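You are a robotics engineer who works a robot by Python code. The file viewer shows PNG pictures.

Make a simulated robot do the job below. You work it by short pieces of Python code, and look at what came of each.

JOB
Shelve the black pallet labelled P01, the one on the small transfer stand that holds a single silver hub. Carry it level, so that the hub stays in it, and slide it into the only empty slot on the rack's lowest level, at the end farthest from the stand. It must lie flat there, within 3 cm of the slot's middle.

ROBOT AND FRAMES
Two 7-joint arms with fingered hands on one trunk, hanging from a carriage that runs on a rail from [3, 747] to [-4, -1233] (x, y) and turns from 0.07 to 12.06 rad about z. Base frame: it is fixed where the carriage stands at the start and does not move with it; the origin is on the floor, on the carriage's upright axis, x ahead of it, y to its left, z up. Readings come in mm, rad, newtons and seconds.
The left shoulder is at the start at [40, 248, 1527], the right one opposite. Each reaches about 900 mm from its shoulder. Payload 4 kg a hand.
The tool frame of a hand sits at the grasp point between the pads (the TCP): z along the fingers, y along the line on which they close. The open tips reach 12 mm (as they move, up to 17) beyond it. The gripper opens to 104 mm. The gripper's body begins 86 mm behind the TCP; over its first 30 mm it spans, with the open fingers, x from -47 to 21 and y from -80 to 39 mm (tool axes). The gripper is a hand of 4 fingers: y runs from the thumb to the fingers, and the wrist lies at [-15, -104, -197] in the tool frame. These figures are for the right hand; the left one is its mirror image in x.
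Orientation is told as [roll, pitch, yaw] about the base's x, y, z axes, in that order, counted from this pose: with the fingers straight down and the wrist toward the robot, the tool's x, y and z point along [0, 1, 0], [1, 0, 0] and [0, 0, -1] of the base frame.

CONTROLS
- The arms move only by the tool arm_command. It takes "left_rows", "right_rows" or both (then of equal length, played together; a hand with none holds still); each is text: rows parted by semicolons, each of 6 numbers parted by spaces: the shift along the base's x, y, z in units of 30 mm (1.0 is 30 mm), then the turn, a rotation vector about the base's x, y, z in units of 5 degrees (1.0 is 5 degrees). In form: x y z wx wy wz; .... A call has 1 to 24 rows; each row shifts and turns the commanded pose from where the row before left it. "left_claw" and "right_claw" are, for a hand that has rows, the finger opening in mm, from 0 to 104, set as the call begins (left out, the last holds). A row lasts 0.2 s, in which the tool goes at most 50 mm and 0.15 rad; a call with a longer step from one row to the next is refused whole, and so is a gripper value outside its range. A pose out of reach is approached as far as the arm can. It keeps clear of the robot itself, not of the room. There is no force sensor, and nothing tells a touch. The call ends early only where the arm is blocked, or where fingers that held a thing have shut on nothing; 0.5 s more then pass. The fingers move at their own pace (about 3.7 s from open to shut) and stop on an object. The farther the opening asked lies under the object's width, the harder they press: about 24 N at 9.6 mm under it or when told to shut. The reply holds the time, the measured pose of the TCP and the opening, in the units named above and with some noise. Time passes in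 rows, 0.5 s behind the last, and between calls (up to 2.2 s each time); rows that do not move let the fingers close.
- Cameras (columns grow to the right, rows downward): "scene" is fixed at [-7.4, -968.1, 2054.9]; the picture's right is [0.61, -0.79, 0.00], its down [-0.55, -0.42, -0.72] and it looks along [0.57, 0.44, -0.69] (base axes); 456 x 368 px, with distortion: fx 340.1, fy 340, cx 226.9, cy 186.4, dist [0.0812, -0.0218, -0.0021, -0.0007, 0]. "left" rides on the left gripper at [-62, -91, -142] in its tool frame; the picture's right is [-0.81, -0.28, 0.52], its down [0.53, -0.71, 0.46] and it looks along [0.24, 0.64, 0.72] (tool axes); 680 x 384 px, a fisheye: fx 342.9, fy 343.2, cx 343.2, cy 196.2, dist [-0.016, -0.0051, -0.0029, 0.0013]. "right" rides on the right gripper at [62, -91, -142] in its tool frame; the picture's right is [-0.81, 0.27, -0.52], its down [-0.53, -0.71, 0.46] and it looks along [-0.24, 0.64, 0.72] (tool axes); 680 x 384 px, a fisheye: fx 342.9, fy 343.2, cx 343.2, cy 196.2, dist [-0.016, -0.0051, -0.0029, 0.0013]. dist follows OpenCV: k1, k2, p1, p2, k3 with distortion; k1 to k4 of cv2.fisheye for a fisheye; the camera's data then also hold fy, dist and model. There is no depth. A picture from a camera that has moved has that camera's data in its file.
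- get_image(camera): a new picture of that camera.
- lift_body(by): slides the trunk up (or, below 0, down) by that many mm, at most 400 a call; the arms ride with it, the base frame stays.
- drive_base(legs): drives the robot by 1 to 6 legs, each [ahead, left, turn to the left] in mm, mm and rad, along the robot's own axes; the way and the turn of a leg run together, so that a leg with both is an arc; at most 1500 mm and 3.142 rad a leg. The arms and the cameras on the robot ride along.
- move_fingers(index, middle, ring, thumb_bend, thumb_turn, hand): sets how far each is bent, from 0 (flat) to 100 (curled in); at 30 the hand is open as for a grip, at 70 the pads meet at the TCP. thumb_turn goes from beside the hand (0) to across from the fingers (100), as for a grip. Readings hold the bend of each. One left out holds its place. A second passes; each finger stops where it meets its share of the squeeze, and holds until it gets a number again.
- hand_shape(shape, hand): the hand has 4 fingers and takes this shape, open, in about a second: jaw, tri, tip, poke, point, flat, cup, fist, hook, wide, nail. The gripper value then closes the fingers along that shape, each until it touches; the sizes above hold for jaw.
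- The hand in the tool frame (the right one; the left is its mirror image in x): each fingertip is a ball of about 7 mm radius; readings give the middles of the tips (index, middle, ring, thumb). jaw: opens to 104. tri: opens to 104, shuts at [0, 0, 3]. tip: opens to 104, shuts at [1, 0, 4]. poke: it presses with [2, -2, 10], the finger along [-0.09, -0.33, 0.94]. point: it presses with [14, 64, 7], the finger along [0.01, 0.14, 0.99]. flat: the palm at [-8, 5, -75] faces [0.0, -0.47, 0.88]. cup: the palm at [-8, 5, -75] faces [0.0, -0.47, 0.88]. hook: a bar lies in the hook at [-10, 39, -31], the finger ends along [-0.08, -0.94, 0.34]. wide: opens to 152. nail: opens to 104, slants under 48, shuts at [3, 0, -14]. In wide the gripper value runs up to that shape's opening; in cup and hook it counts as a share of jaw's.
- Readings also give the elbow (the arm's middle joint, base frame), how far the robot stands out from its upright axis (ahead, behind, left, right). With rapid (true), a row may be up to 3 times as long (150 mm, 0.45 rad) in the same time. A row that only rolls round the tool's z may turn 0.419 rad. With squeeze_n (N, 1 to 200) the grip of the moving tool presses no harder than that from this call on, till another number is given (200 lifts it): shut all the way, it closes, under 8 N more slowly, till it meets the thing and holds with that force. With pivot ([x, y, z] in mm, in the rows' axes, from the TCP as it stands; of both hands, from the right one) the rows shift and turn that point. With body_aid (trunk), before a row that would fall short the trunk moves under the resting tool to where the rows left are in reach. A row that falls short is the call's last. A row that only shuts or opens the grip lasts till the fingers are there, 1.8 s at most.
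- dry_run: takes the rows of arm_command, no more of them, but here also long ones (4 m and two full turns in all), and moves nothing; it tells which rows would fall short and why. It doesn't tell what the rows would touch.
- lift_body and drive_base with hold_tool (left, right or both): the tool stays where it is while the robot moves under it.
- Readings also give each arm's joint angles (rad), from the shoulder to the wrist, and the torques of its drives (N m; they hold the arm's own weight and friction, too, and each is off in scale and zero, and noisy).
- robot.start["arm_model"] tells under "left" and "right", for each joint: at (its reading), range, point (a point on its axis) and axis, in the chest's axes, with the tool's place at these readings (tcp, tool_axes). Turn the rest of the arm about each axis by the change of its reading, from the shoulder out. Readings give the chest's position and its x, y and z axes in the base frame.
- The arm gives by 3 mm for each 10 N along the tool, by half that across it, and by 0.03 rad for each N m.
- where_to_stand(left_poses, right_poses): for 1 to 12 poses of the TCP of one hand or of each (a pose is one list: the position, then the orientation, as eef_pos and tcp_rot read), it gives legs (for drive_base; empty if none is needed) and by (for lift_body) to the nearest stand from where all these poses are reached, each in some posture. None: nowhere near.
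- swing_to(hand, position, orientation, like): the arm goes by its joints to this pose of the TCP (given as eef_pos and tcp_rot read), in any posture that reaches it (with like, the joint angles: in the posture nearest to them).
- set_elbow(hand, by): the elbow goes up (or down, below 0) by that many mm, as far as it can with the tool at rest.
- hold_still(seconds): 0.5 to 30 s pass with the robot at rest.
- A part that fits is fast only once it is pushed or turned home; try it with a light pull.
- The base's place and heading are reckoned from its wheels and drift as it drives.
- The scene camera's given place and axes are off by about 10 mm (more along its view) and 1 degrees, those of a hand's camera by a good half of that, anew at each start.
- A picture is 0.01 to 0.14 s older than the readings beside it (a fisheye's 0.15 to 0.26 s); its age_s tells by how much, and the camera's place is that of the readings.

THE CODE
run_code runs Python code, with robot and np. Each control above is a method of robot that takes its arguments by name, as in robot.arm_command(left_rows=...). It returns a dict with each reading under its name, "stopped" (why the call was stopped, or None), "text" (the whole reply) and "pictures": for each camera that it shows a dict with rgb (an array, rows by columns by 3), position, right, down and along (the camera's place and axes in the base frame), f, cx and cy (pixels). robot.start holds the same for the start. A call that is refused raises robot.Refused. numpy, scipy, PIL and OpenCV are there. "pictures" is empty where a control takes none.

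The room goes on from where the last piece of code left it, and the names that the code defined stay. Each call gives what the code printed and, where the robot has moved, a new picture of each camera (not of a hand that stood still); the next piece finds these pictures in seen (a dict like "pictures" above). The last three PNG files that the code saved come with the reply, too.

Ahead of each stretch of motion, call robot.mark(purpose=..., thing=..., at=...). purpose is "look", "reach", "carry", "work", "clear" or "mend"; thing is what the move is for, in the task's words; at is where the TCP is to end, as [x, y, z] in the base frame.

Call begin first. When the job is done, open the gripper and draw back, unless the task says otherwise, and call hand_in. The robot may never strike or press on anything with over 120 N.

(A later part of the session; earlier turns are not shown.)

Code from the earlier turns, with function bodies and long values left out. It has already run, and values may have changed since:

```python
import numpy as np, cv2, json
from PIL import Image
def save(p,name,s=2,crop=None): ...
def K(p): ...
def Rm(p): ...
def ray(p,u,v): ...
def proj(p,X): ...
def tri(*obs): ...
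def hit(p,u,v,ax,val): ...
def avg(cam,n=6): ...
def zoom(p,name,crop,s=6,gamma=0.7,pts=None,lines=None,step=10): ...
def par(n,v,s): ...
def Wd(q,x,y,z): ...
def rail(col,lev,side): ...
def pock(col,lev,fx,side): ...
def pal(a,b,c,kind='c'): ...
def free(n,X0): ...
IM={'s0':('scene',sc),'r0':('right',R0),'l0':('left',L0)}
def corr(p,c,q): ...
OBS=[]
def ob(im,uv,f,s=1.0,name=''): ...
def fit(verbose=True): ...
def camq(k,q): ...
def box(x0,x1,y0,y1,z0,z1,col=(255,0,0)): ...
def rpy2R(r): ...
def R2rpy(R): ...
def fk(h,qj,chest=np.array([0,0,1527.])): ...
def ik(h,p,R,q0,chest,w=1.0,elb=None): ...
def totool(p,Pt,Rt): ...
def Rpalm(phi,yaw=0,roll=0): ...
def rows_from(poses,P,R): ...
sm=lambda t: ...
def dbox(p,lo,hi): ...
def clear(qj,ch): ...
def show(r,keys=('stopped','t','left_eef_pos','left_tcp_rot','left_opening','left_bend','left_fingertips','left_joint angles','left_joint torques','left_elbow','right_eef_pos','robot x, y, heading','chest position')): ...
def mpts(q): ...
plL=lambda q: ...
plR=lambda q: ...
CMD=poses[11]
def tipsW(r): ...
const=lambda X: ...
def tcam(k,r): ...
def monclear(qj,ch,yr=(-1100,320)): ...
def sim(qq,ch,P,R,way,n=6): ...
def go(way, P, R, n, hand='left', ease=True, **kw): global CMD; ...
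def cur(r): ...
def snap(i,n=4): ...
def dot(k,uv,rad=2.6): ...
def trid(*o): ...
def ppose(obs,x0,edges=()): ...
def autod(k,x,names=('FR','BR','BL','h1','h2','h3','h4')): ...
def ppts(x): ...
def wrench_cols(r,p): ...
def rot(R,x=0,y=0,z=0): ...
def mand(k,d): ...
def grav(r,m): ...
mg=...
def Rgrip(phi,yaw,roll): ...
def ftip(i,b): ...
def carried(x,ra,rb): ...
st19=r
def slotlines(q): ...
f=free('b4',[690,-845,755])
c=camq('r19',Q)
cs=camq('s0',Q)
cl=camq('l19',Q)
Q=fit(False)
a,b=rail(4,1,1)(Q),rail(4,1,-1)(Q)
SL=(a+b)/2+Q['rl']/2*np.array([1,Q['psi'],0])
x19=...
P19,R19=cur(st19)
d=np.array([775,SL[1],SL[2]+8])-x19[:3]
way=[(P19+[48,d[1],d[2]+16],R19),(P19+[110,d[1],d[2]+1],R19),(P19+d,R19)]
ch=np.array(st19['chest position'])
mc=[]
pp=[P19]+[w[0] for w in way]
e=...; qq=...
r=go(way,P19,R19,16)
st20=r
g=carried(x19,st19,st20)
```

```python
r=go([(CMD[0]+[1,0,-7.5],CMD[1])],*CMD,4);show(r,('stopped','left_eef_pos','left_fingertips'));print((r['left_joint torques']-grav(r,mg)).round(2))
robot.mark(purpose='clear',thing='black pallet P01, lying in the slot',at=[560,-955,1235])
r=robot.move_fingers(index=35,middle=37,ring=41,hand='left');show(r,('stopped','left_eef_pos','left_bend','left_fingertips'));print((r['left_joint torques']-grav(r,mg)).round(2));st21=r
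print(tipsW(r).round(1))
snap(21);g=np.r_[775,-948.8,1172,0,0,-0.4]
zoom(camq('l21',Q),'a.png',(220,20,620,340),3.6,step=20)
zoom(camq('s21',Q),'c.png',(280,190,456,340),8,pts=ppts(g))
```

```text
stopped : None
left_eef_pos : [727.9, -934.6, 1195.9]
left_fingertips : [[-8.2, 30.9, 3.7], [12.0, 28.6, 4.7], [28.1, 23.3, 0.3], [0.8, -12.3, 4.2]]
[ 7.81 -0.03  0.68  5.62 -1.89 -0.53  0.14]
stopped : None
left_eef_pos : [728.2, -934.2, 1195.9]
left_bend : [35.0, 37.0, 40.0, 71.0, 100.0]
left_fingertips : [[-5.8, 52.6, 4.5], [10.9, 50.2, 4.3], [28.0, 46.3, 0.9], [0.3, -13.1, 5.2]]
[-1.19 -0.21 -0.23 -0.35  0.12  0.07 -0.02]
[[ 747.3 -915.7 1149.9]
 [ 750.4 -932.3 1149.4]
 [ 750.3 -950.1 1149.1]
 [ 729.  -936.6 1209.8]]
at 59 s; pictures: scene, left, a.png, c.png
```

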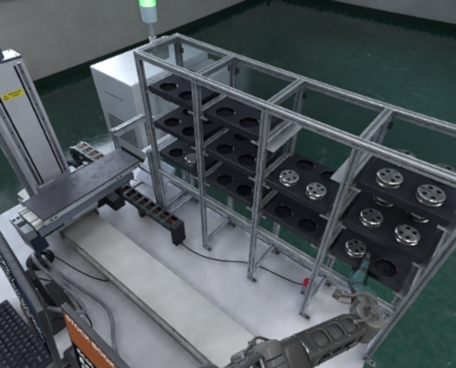

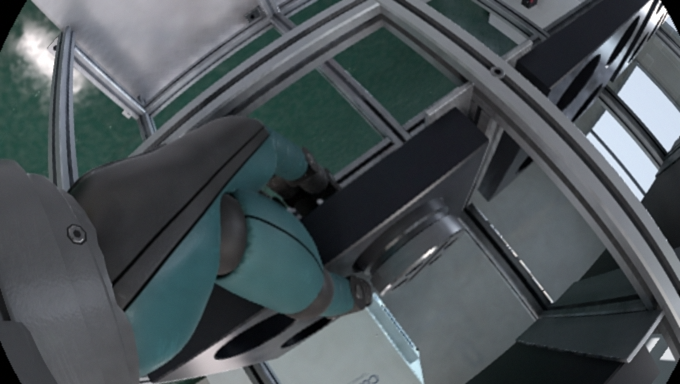

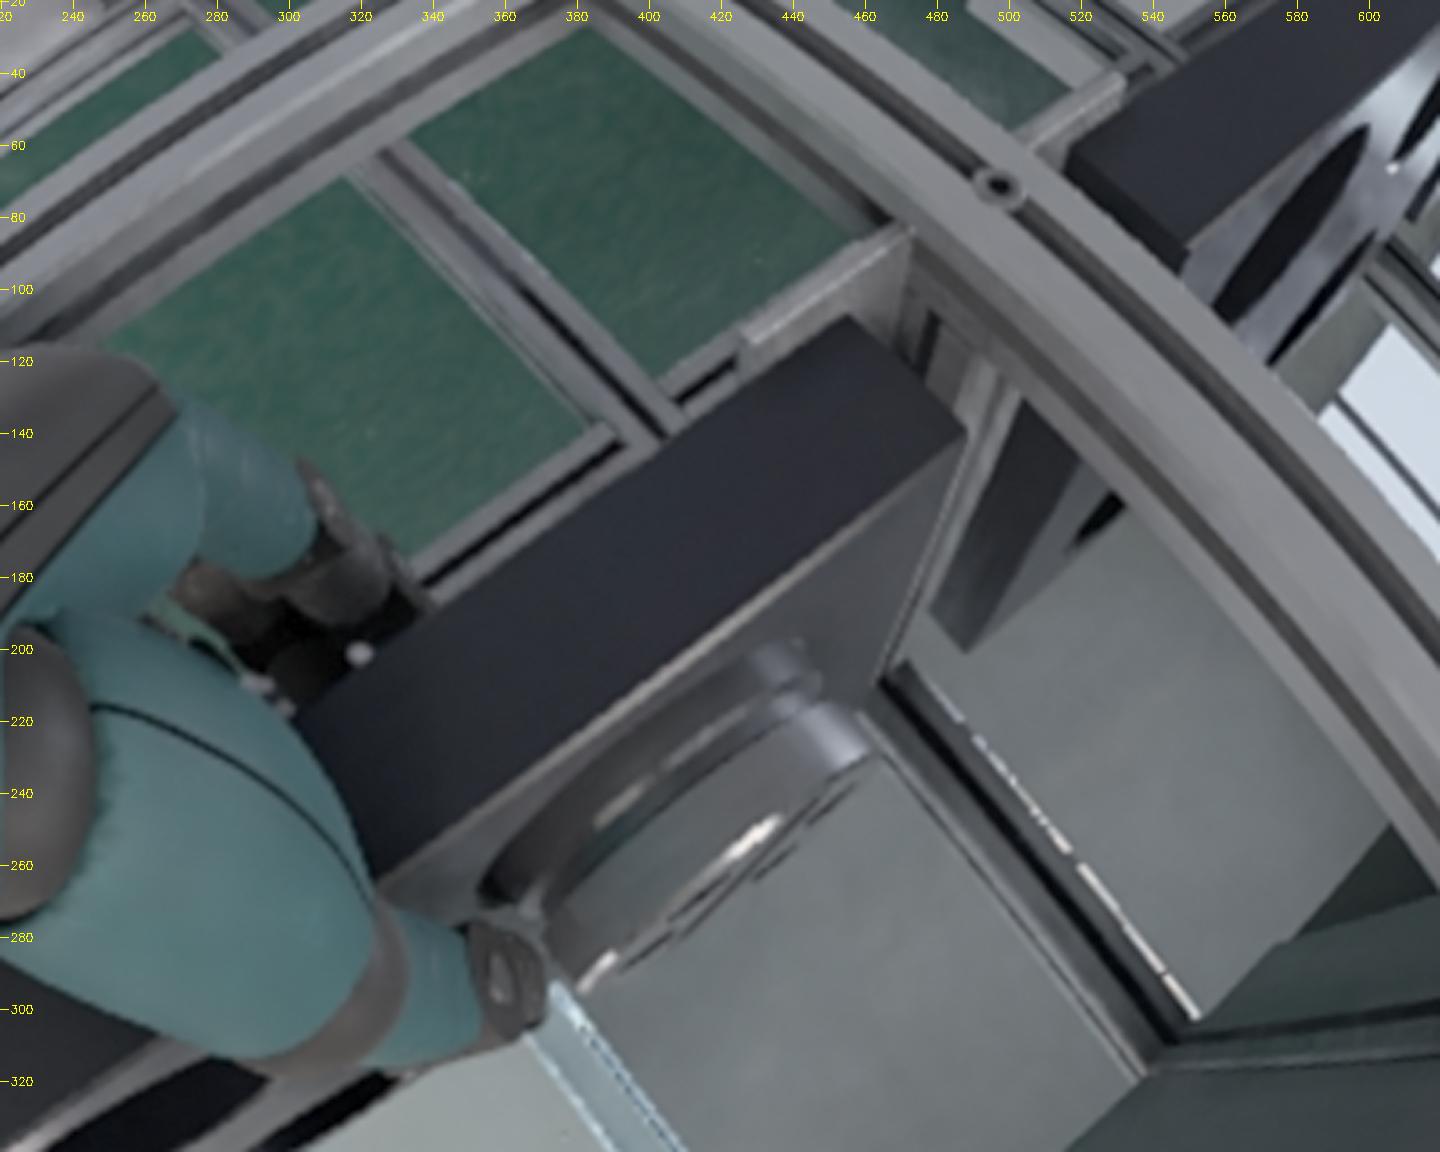

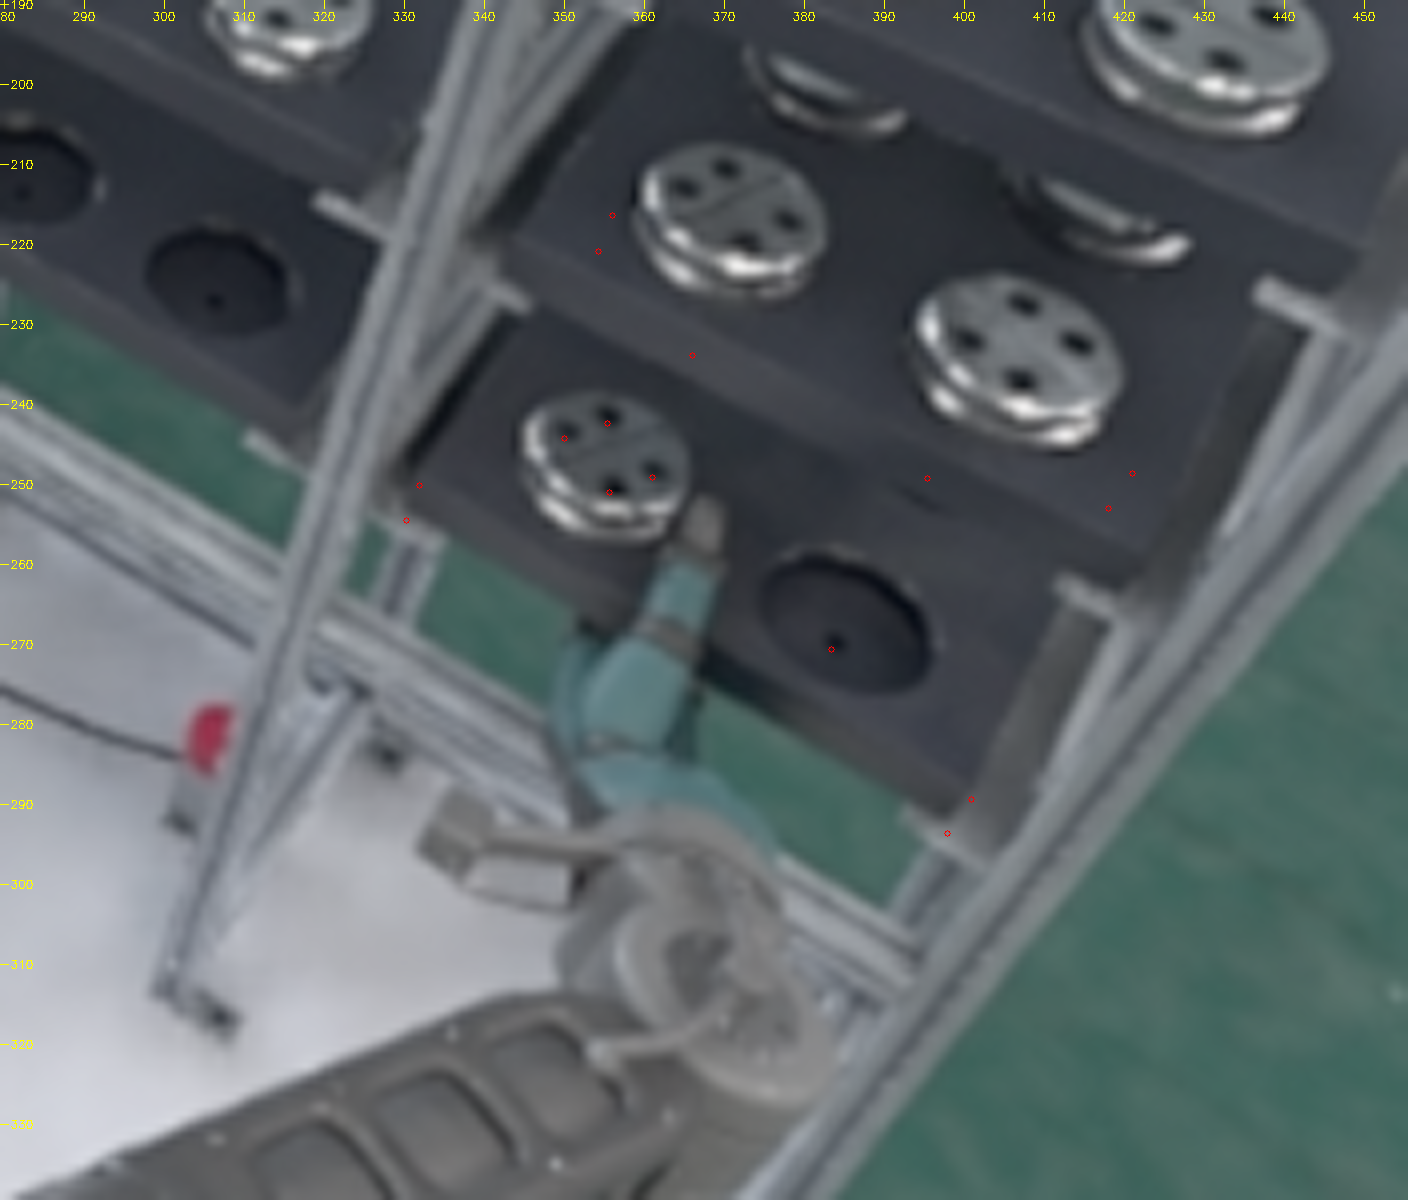

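```python
P,R=CMD
r=go([(P+[-4,-3,6],R),(P+[-30,-8,7],R),(P+[-85,-15,7],R)],P,R,8);show(r,('stopped','left_eef_pos'))
if r['stopped'] is None:
    r=go([(P+[-165,-21,40],R)],*CMD,8,left_claw=104);show(r)
    print('monitor clearance',monclear(r['left_joint angles'],np.array(r['chest position']),(-1300,320)))
st22=r;snap(22,6)
zoom(camq('l22',Q),'a.png',(120,20,620,384),3,step=20)
zoom(camq('r22',Q),'b.png',(0,0,240,240),5.5,pts=ppts(g))
zoom(camq('s22',Q),'c.png',(0,0,456,368),3.2,step=40)
```

```text
stopped : None
left_eef_pos : [641.3, -948.8, 1203.5]
stopped : None
t : 63.5
left_eef_pos : [561.9, -952.7, 1235.7]
left_tcp_rot : [-2.722, 1.175, 0.64]
left_opening : 100.9
left_bend : [31.0, 30.0, 30.0, 29.0, 97.0]
left_fingertips : [[-5.8, 58.2, 2.0], [10.7, 59.3, 3.9], [27.8, 59.8, 0.6], [-0.8, -59.5, 1.5]]
left_joint angles : [0.03, 0.323, -0.654, 1.648, -1.023, -0.946, -1.817]
left_joint torques : [9.13, 0.25, 2.58, 7.13, -0.99, 0.05, -0.07]
left_elbow : [71.5, -823.1, 1323.5]
right_eef_pos : [567.5, -1279.9, 1490.3]
robot x, y, heading : [-2.9, -1157.1, 0.001]
chest position : [-4.4, -1158.3, 1635.9]
monitor clearance 60
at 63 s; pictures: scene, left, a.png, b.png, c.png
```

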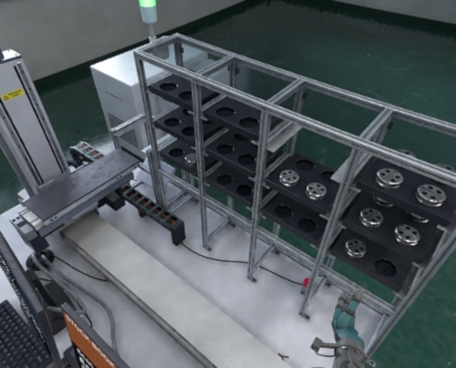

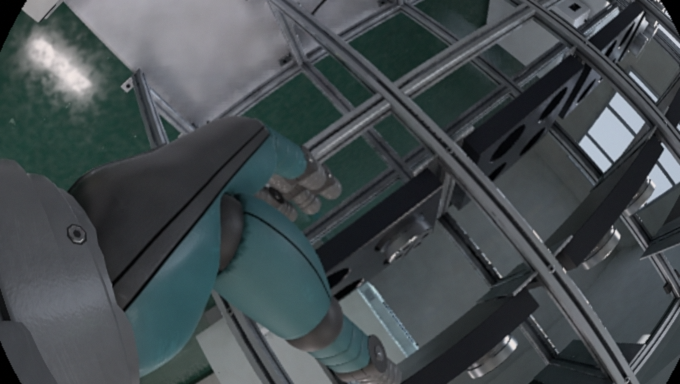

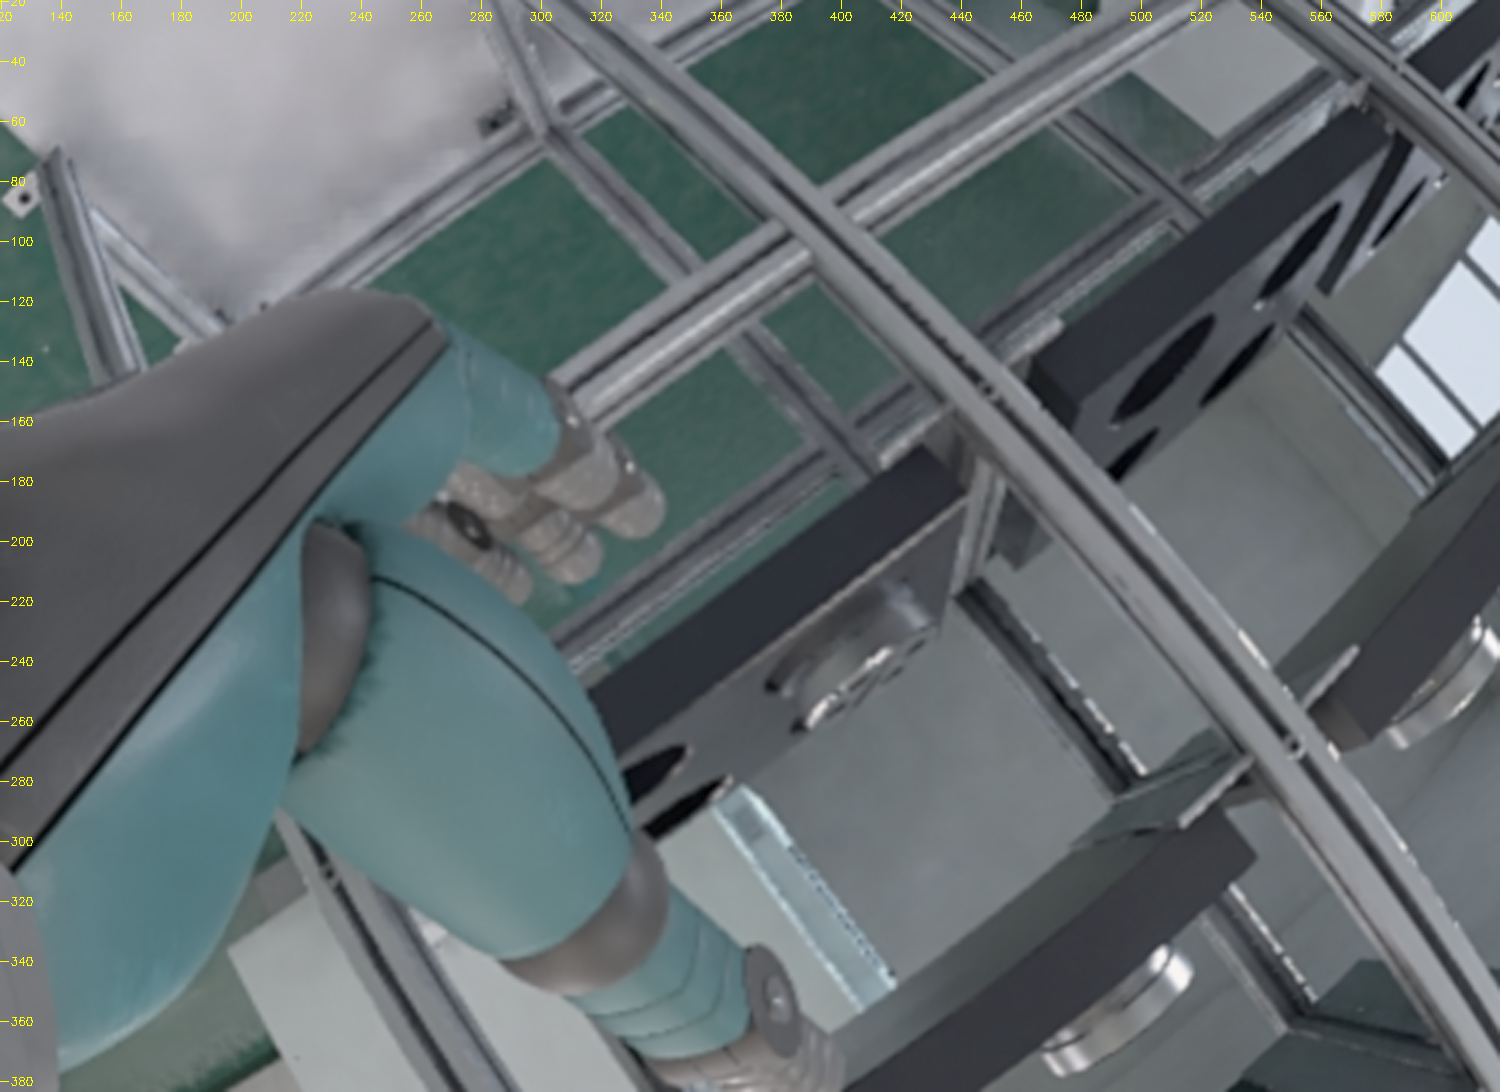

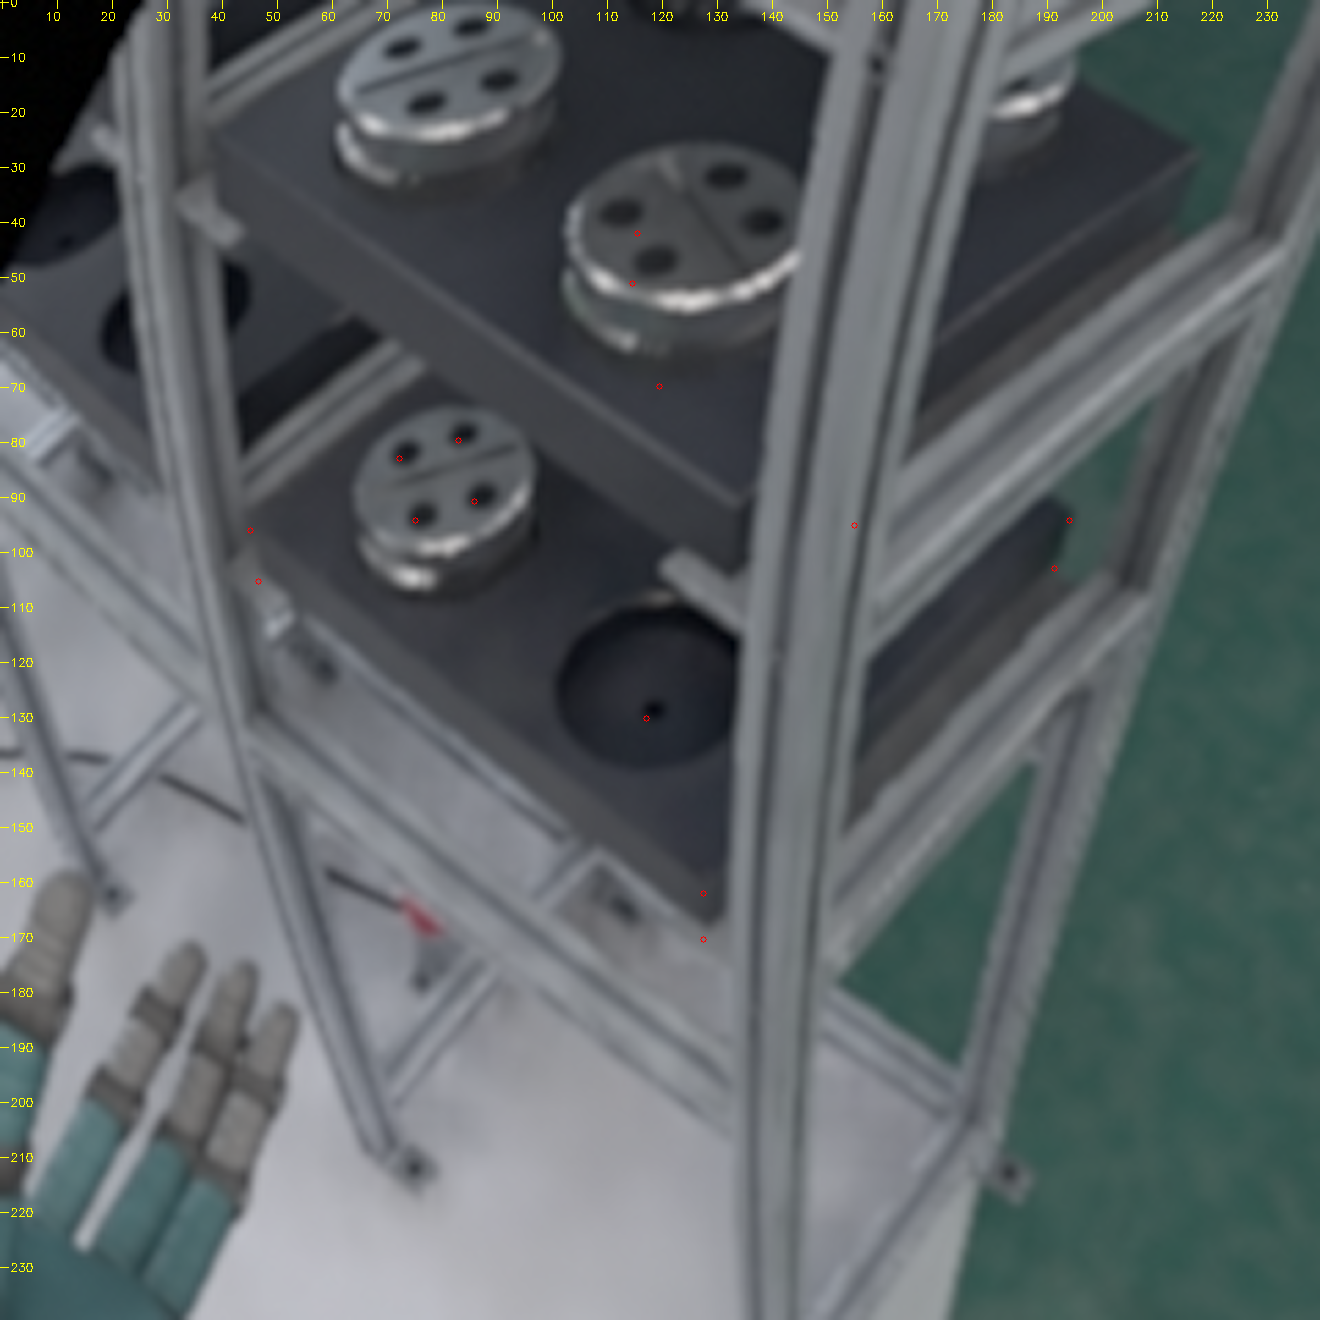

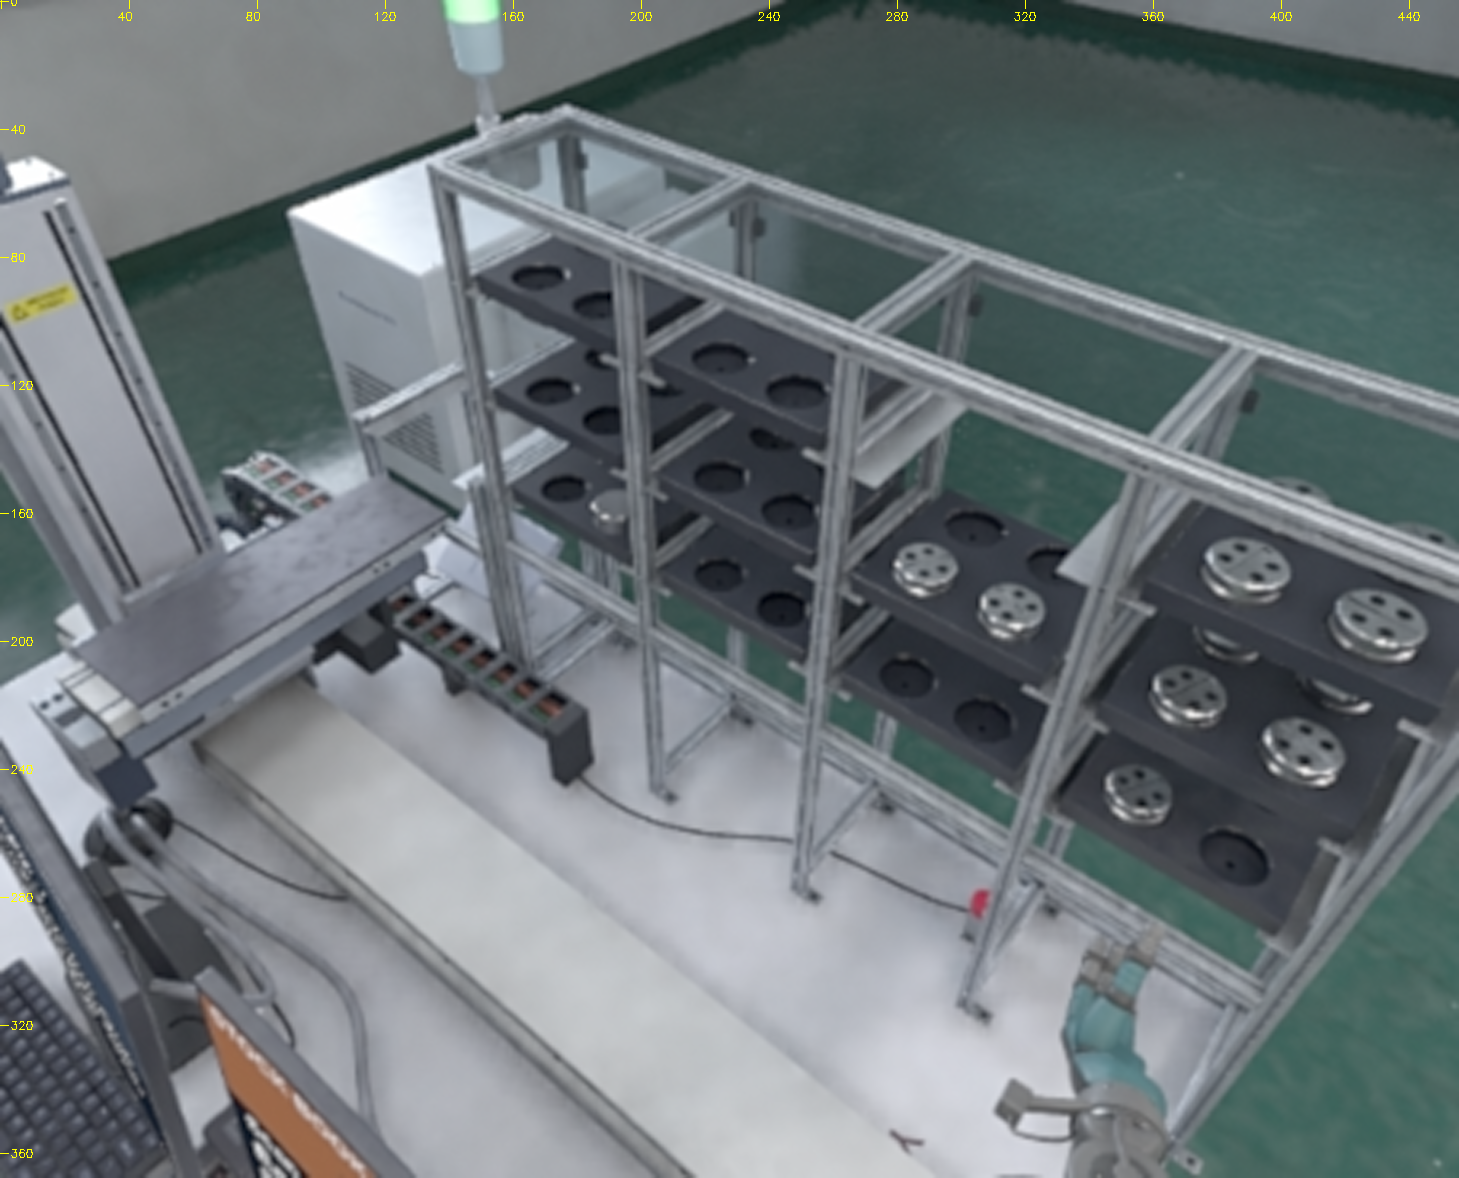

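```python
N5=('FR','h1','h2','h3','h4')
xf=ppose(autod('r22',g+[2,0,1,0,0,0],N5)+autod('s22',g+[2,0,1,0,0,0],N5)+[('r22','cBRt',(194,92.5),.8),('l22','cFLt',(442,184),1.5),('l22','cFLb',(427,168),1.5)],g)
print('off slot middle',(xf[:3]-SL).round(1))
a=np.asarray(IM['s0'][1]['rgb'],float);b=np.asarray(IM['s22'][1]['rgb'],float)
dif=np.clip(np.abs(a-b*np.median(a)/np.median(b)).mean(2)*5,0,255).astype(np.uint8)
Image.fromarray(cv2.resize(dif,None,fx=2.5,fy=2.5)).save('a.png')
```

```text
pose [ 778.6 -948.2 1172.     0.1   -0.3   -0.1] sd [0.6 0.7 0.9 0.6 0.9 0.4] rms 0.78
off slot middle [4.6 0.6 0.1]
at 63 s; pictures: a.png
```

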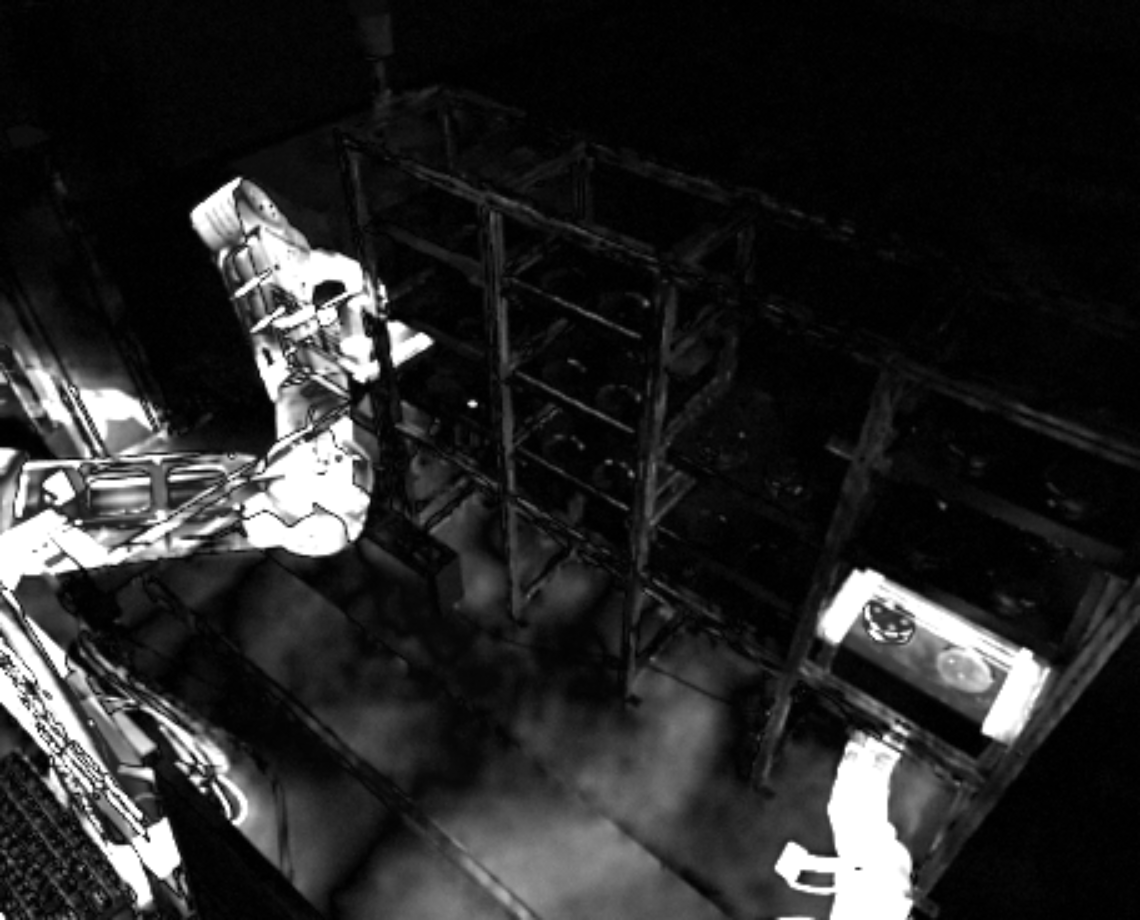

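Request:
hand_in()

```text
Handed in.
```

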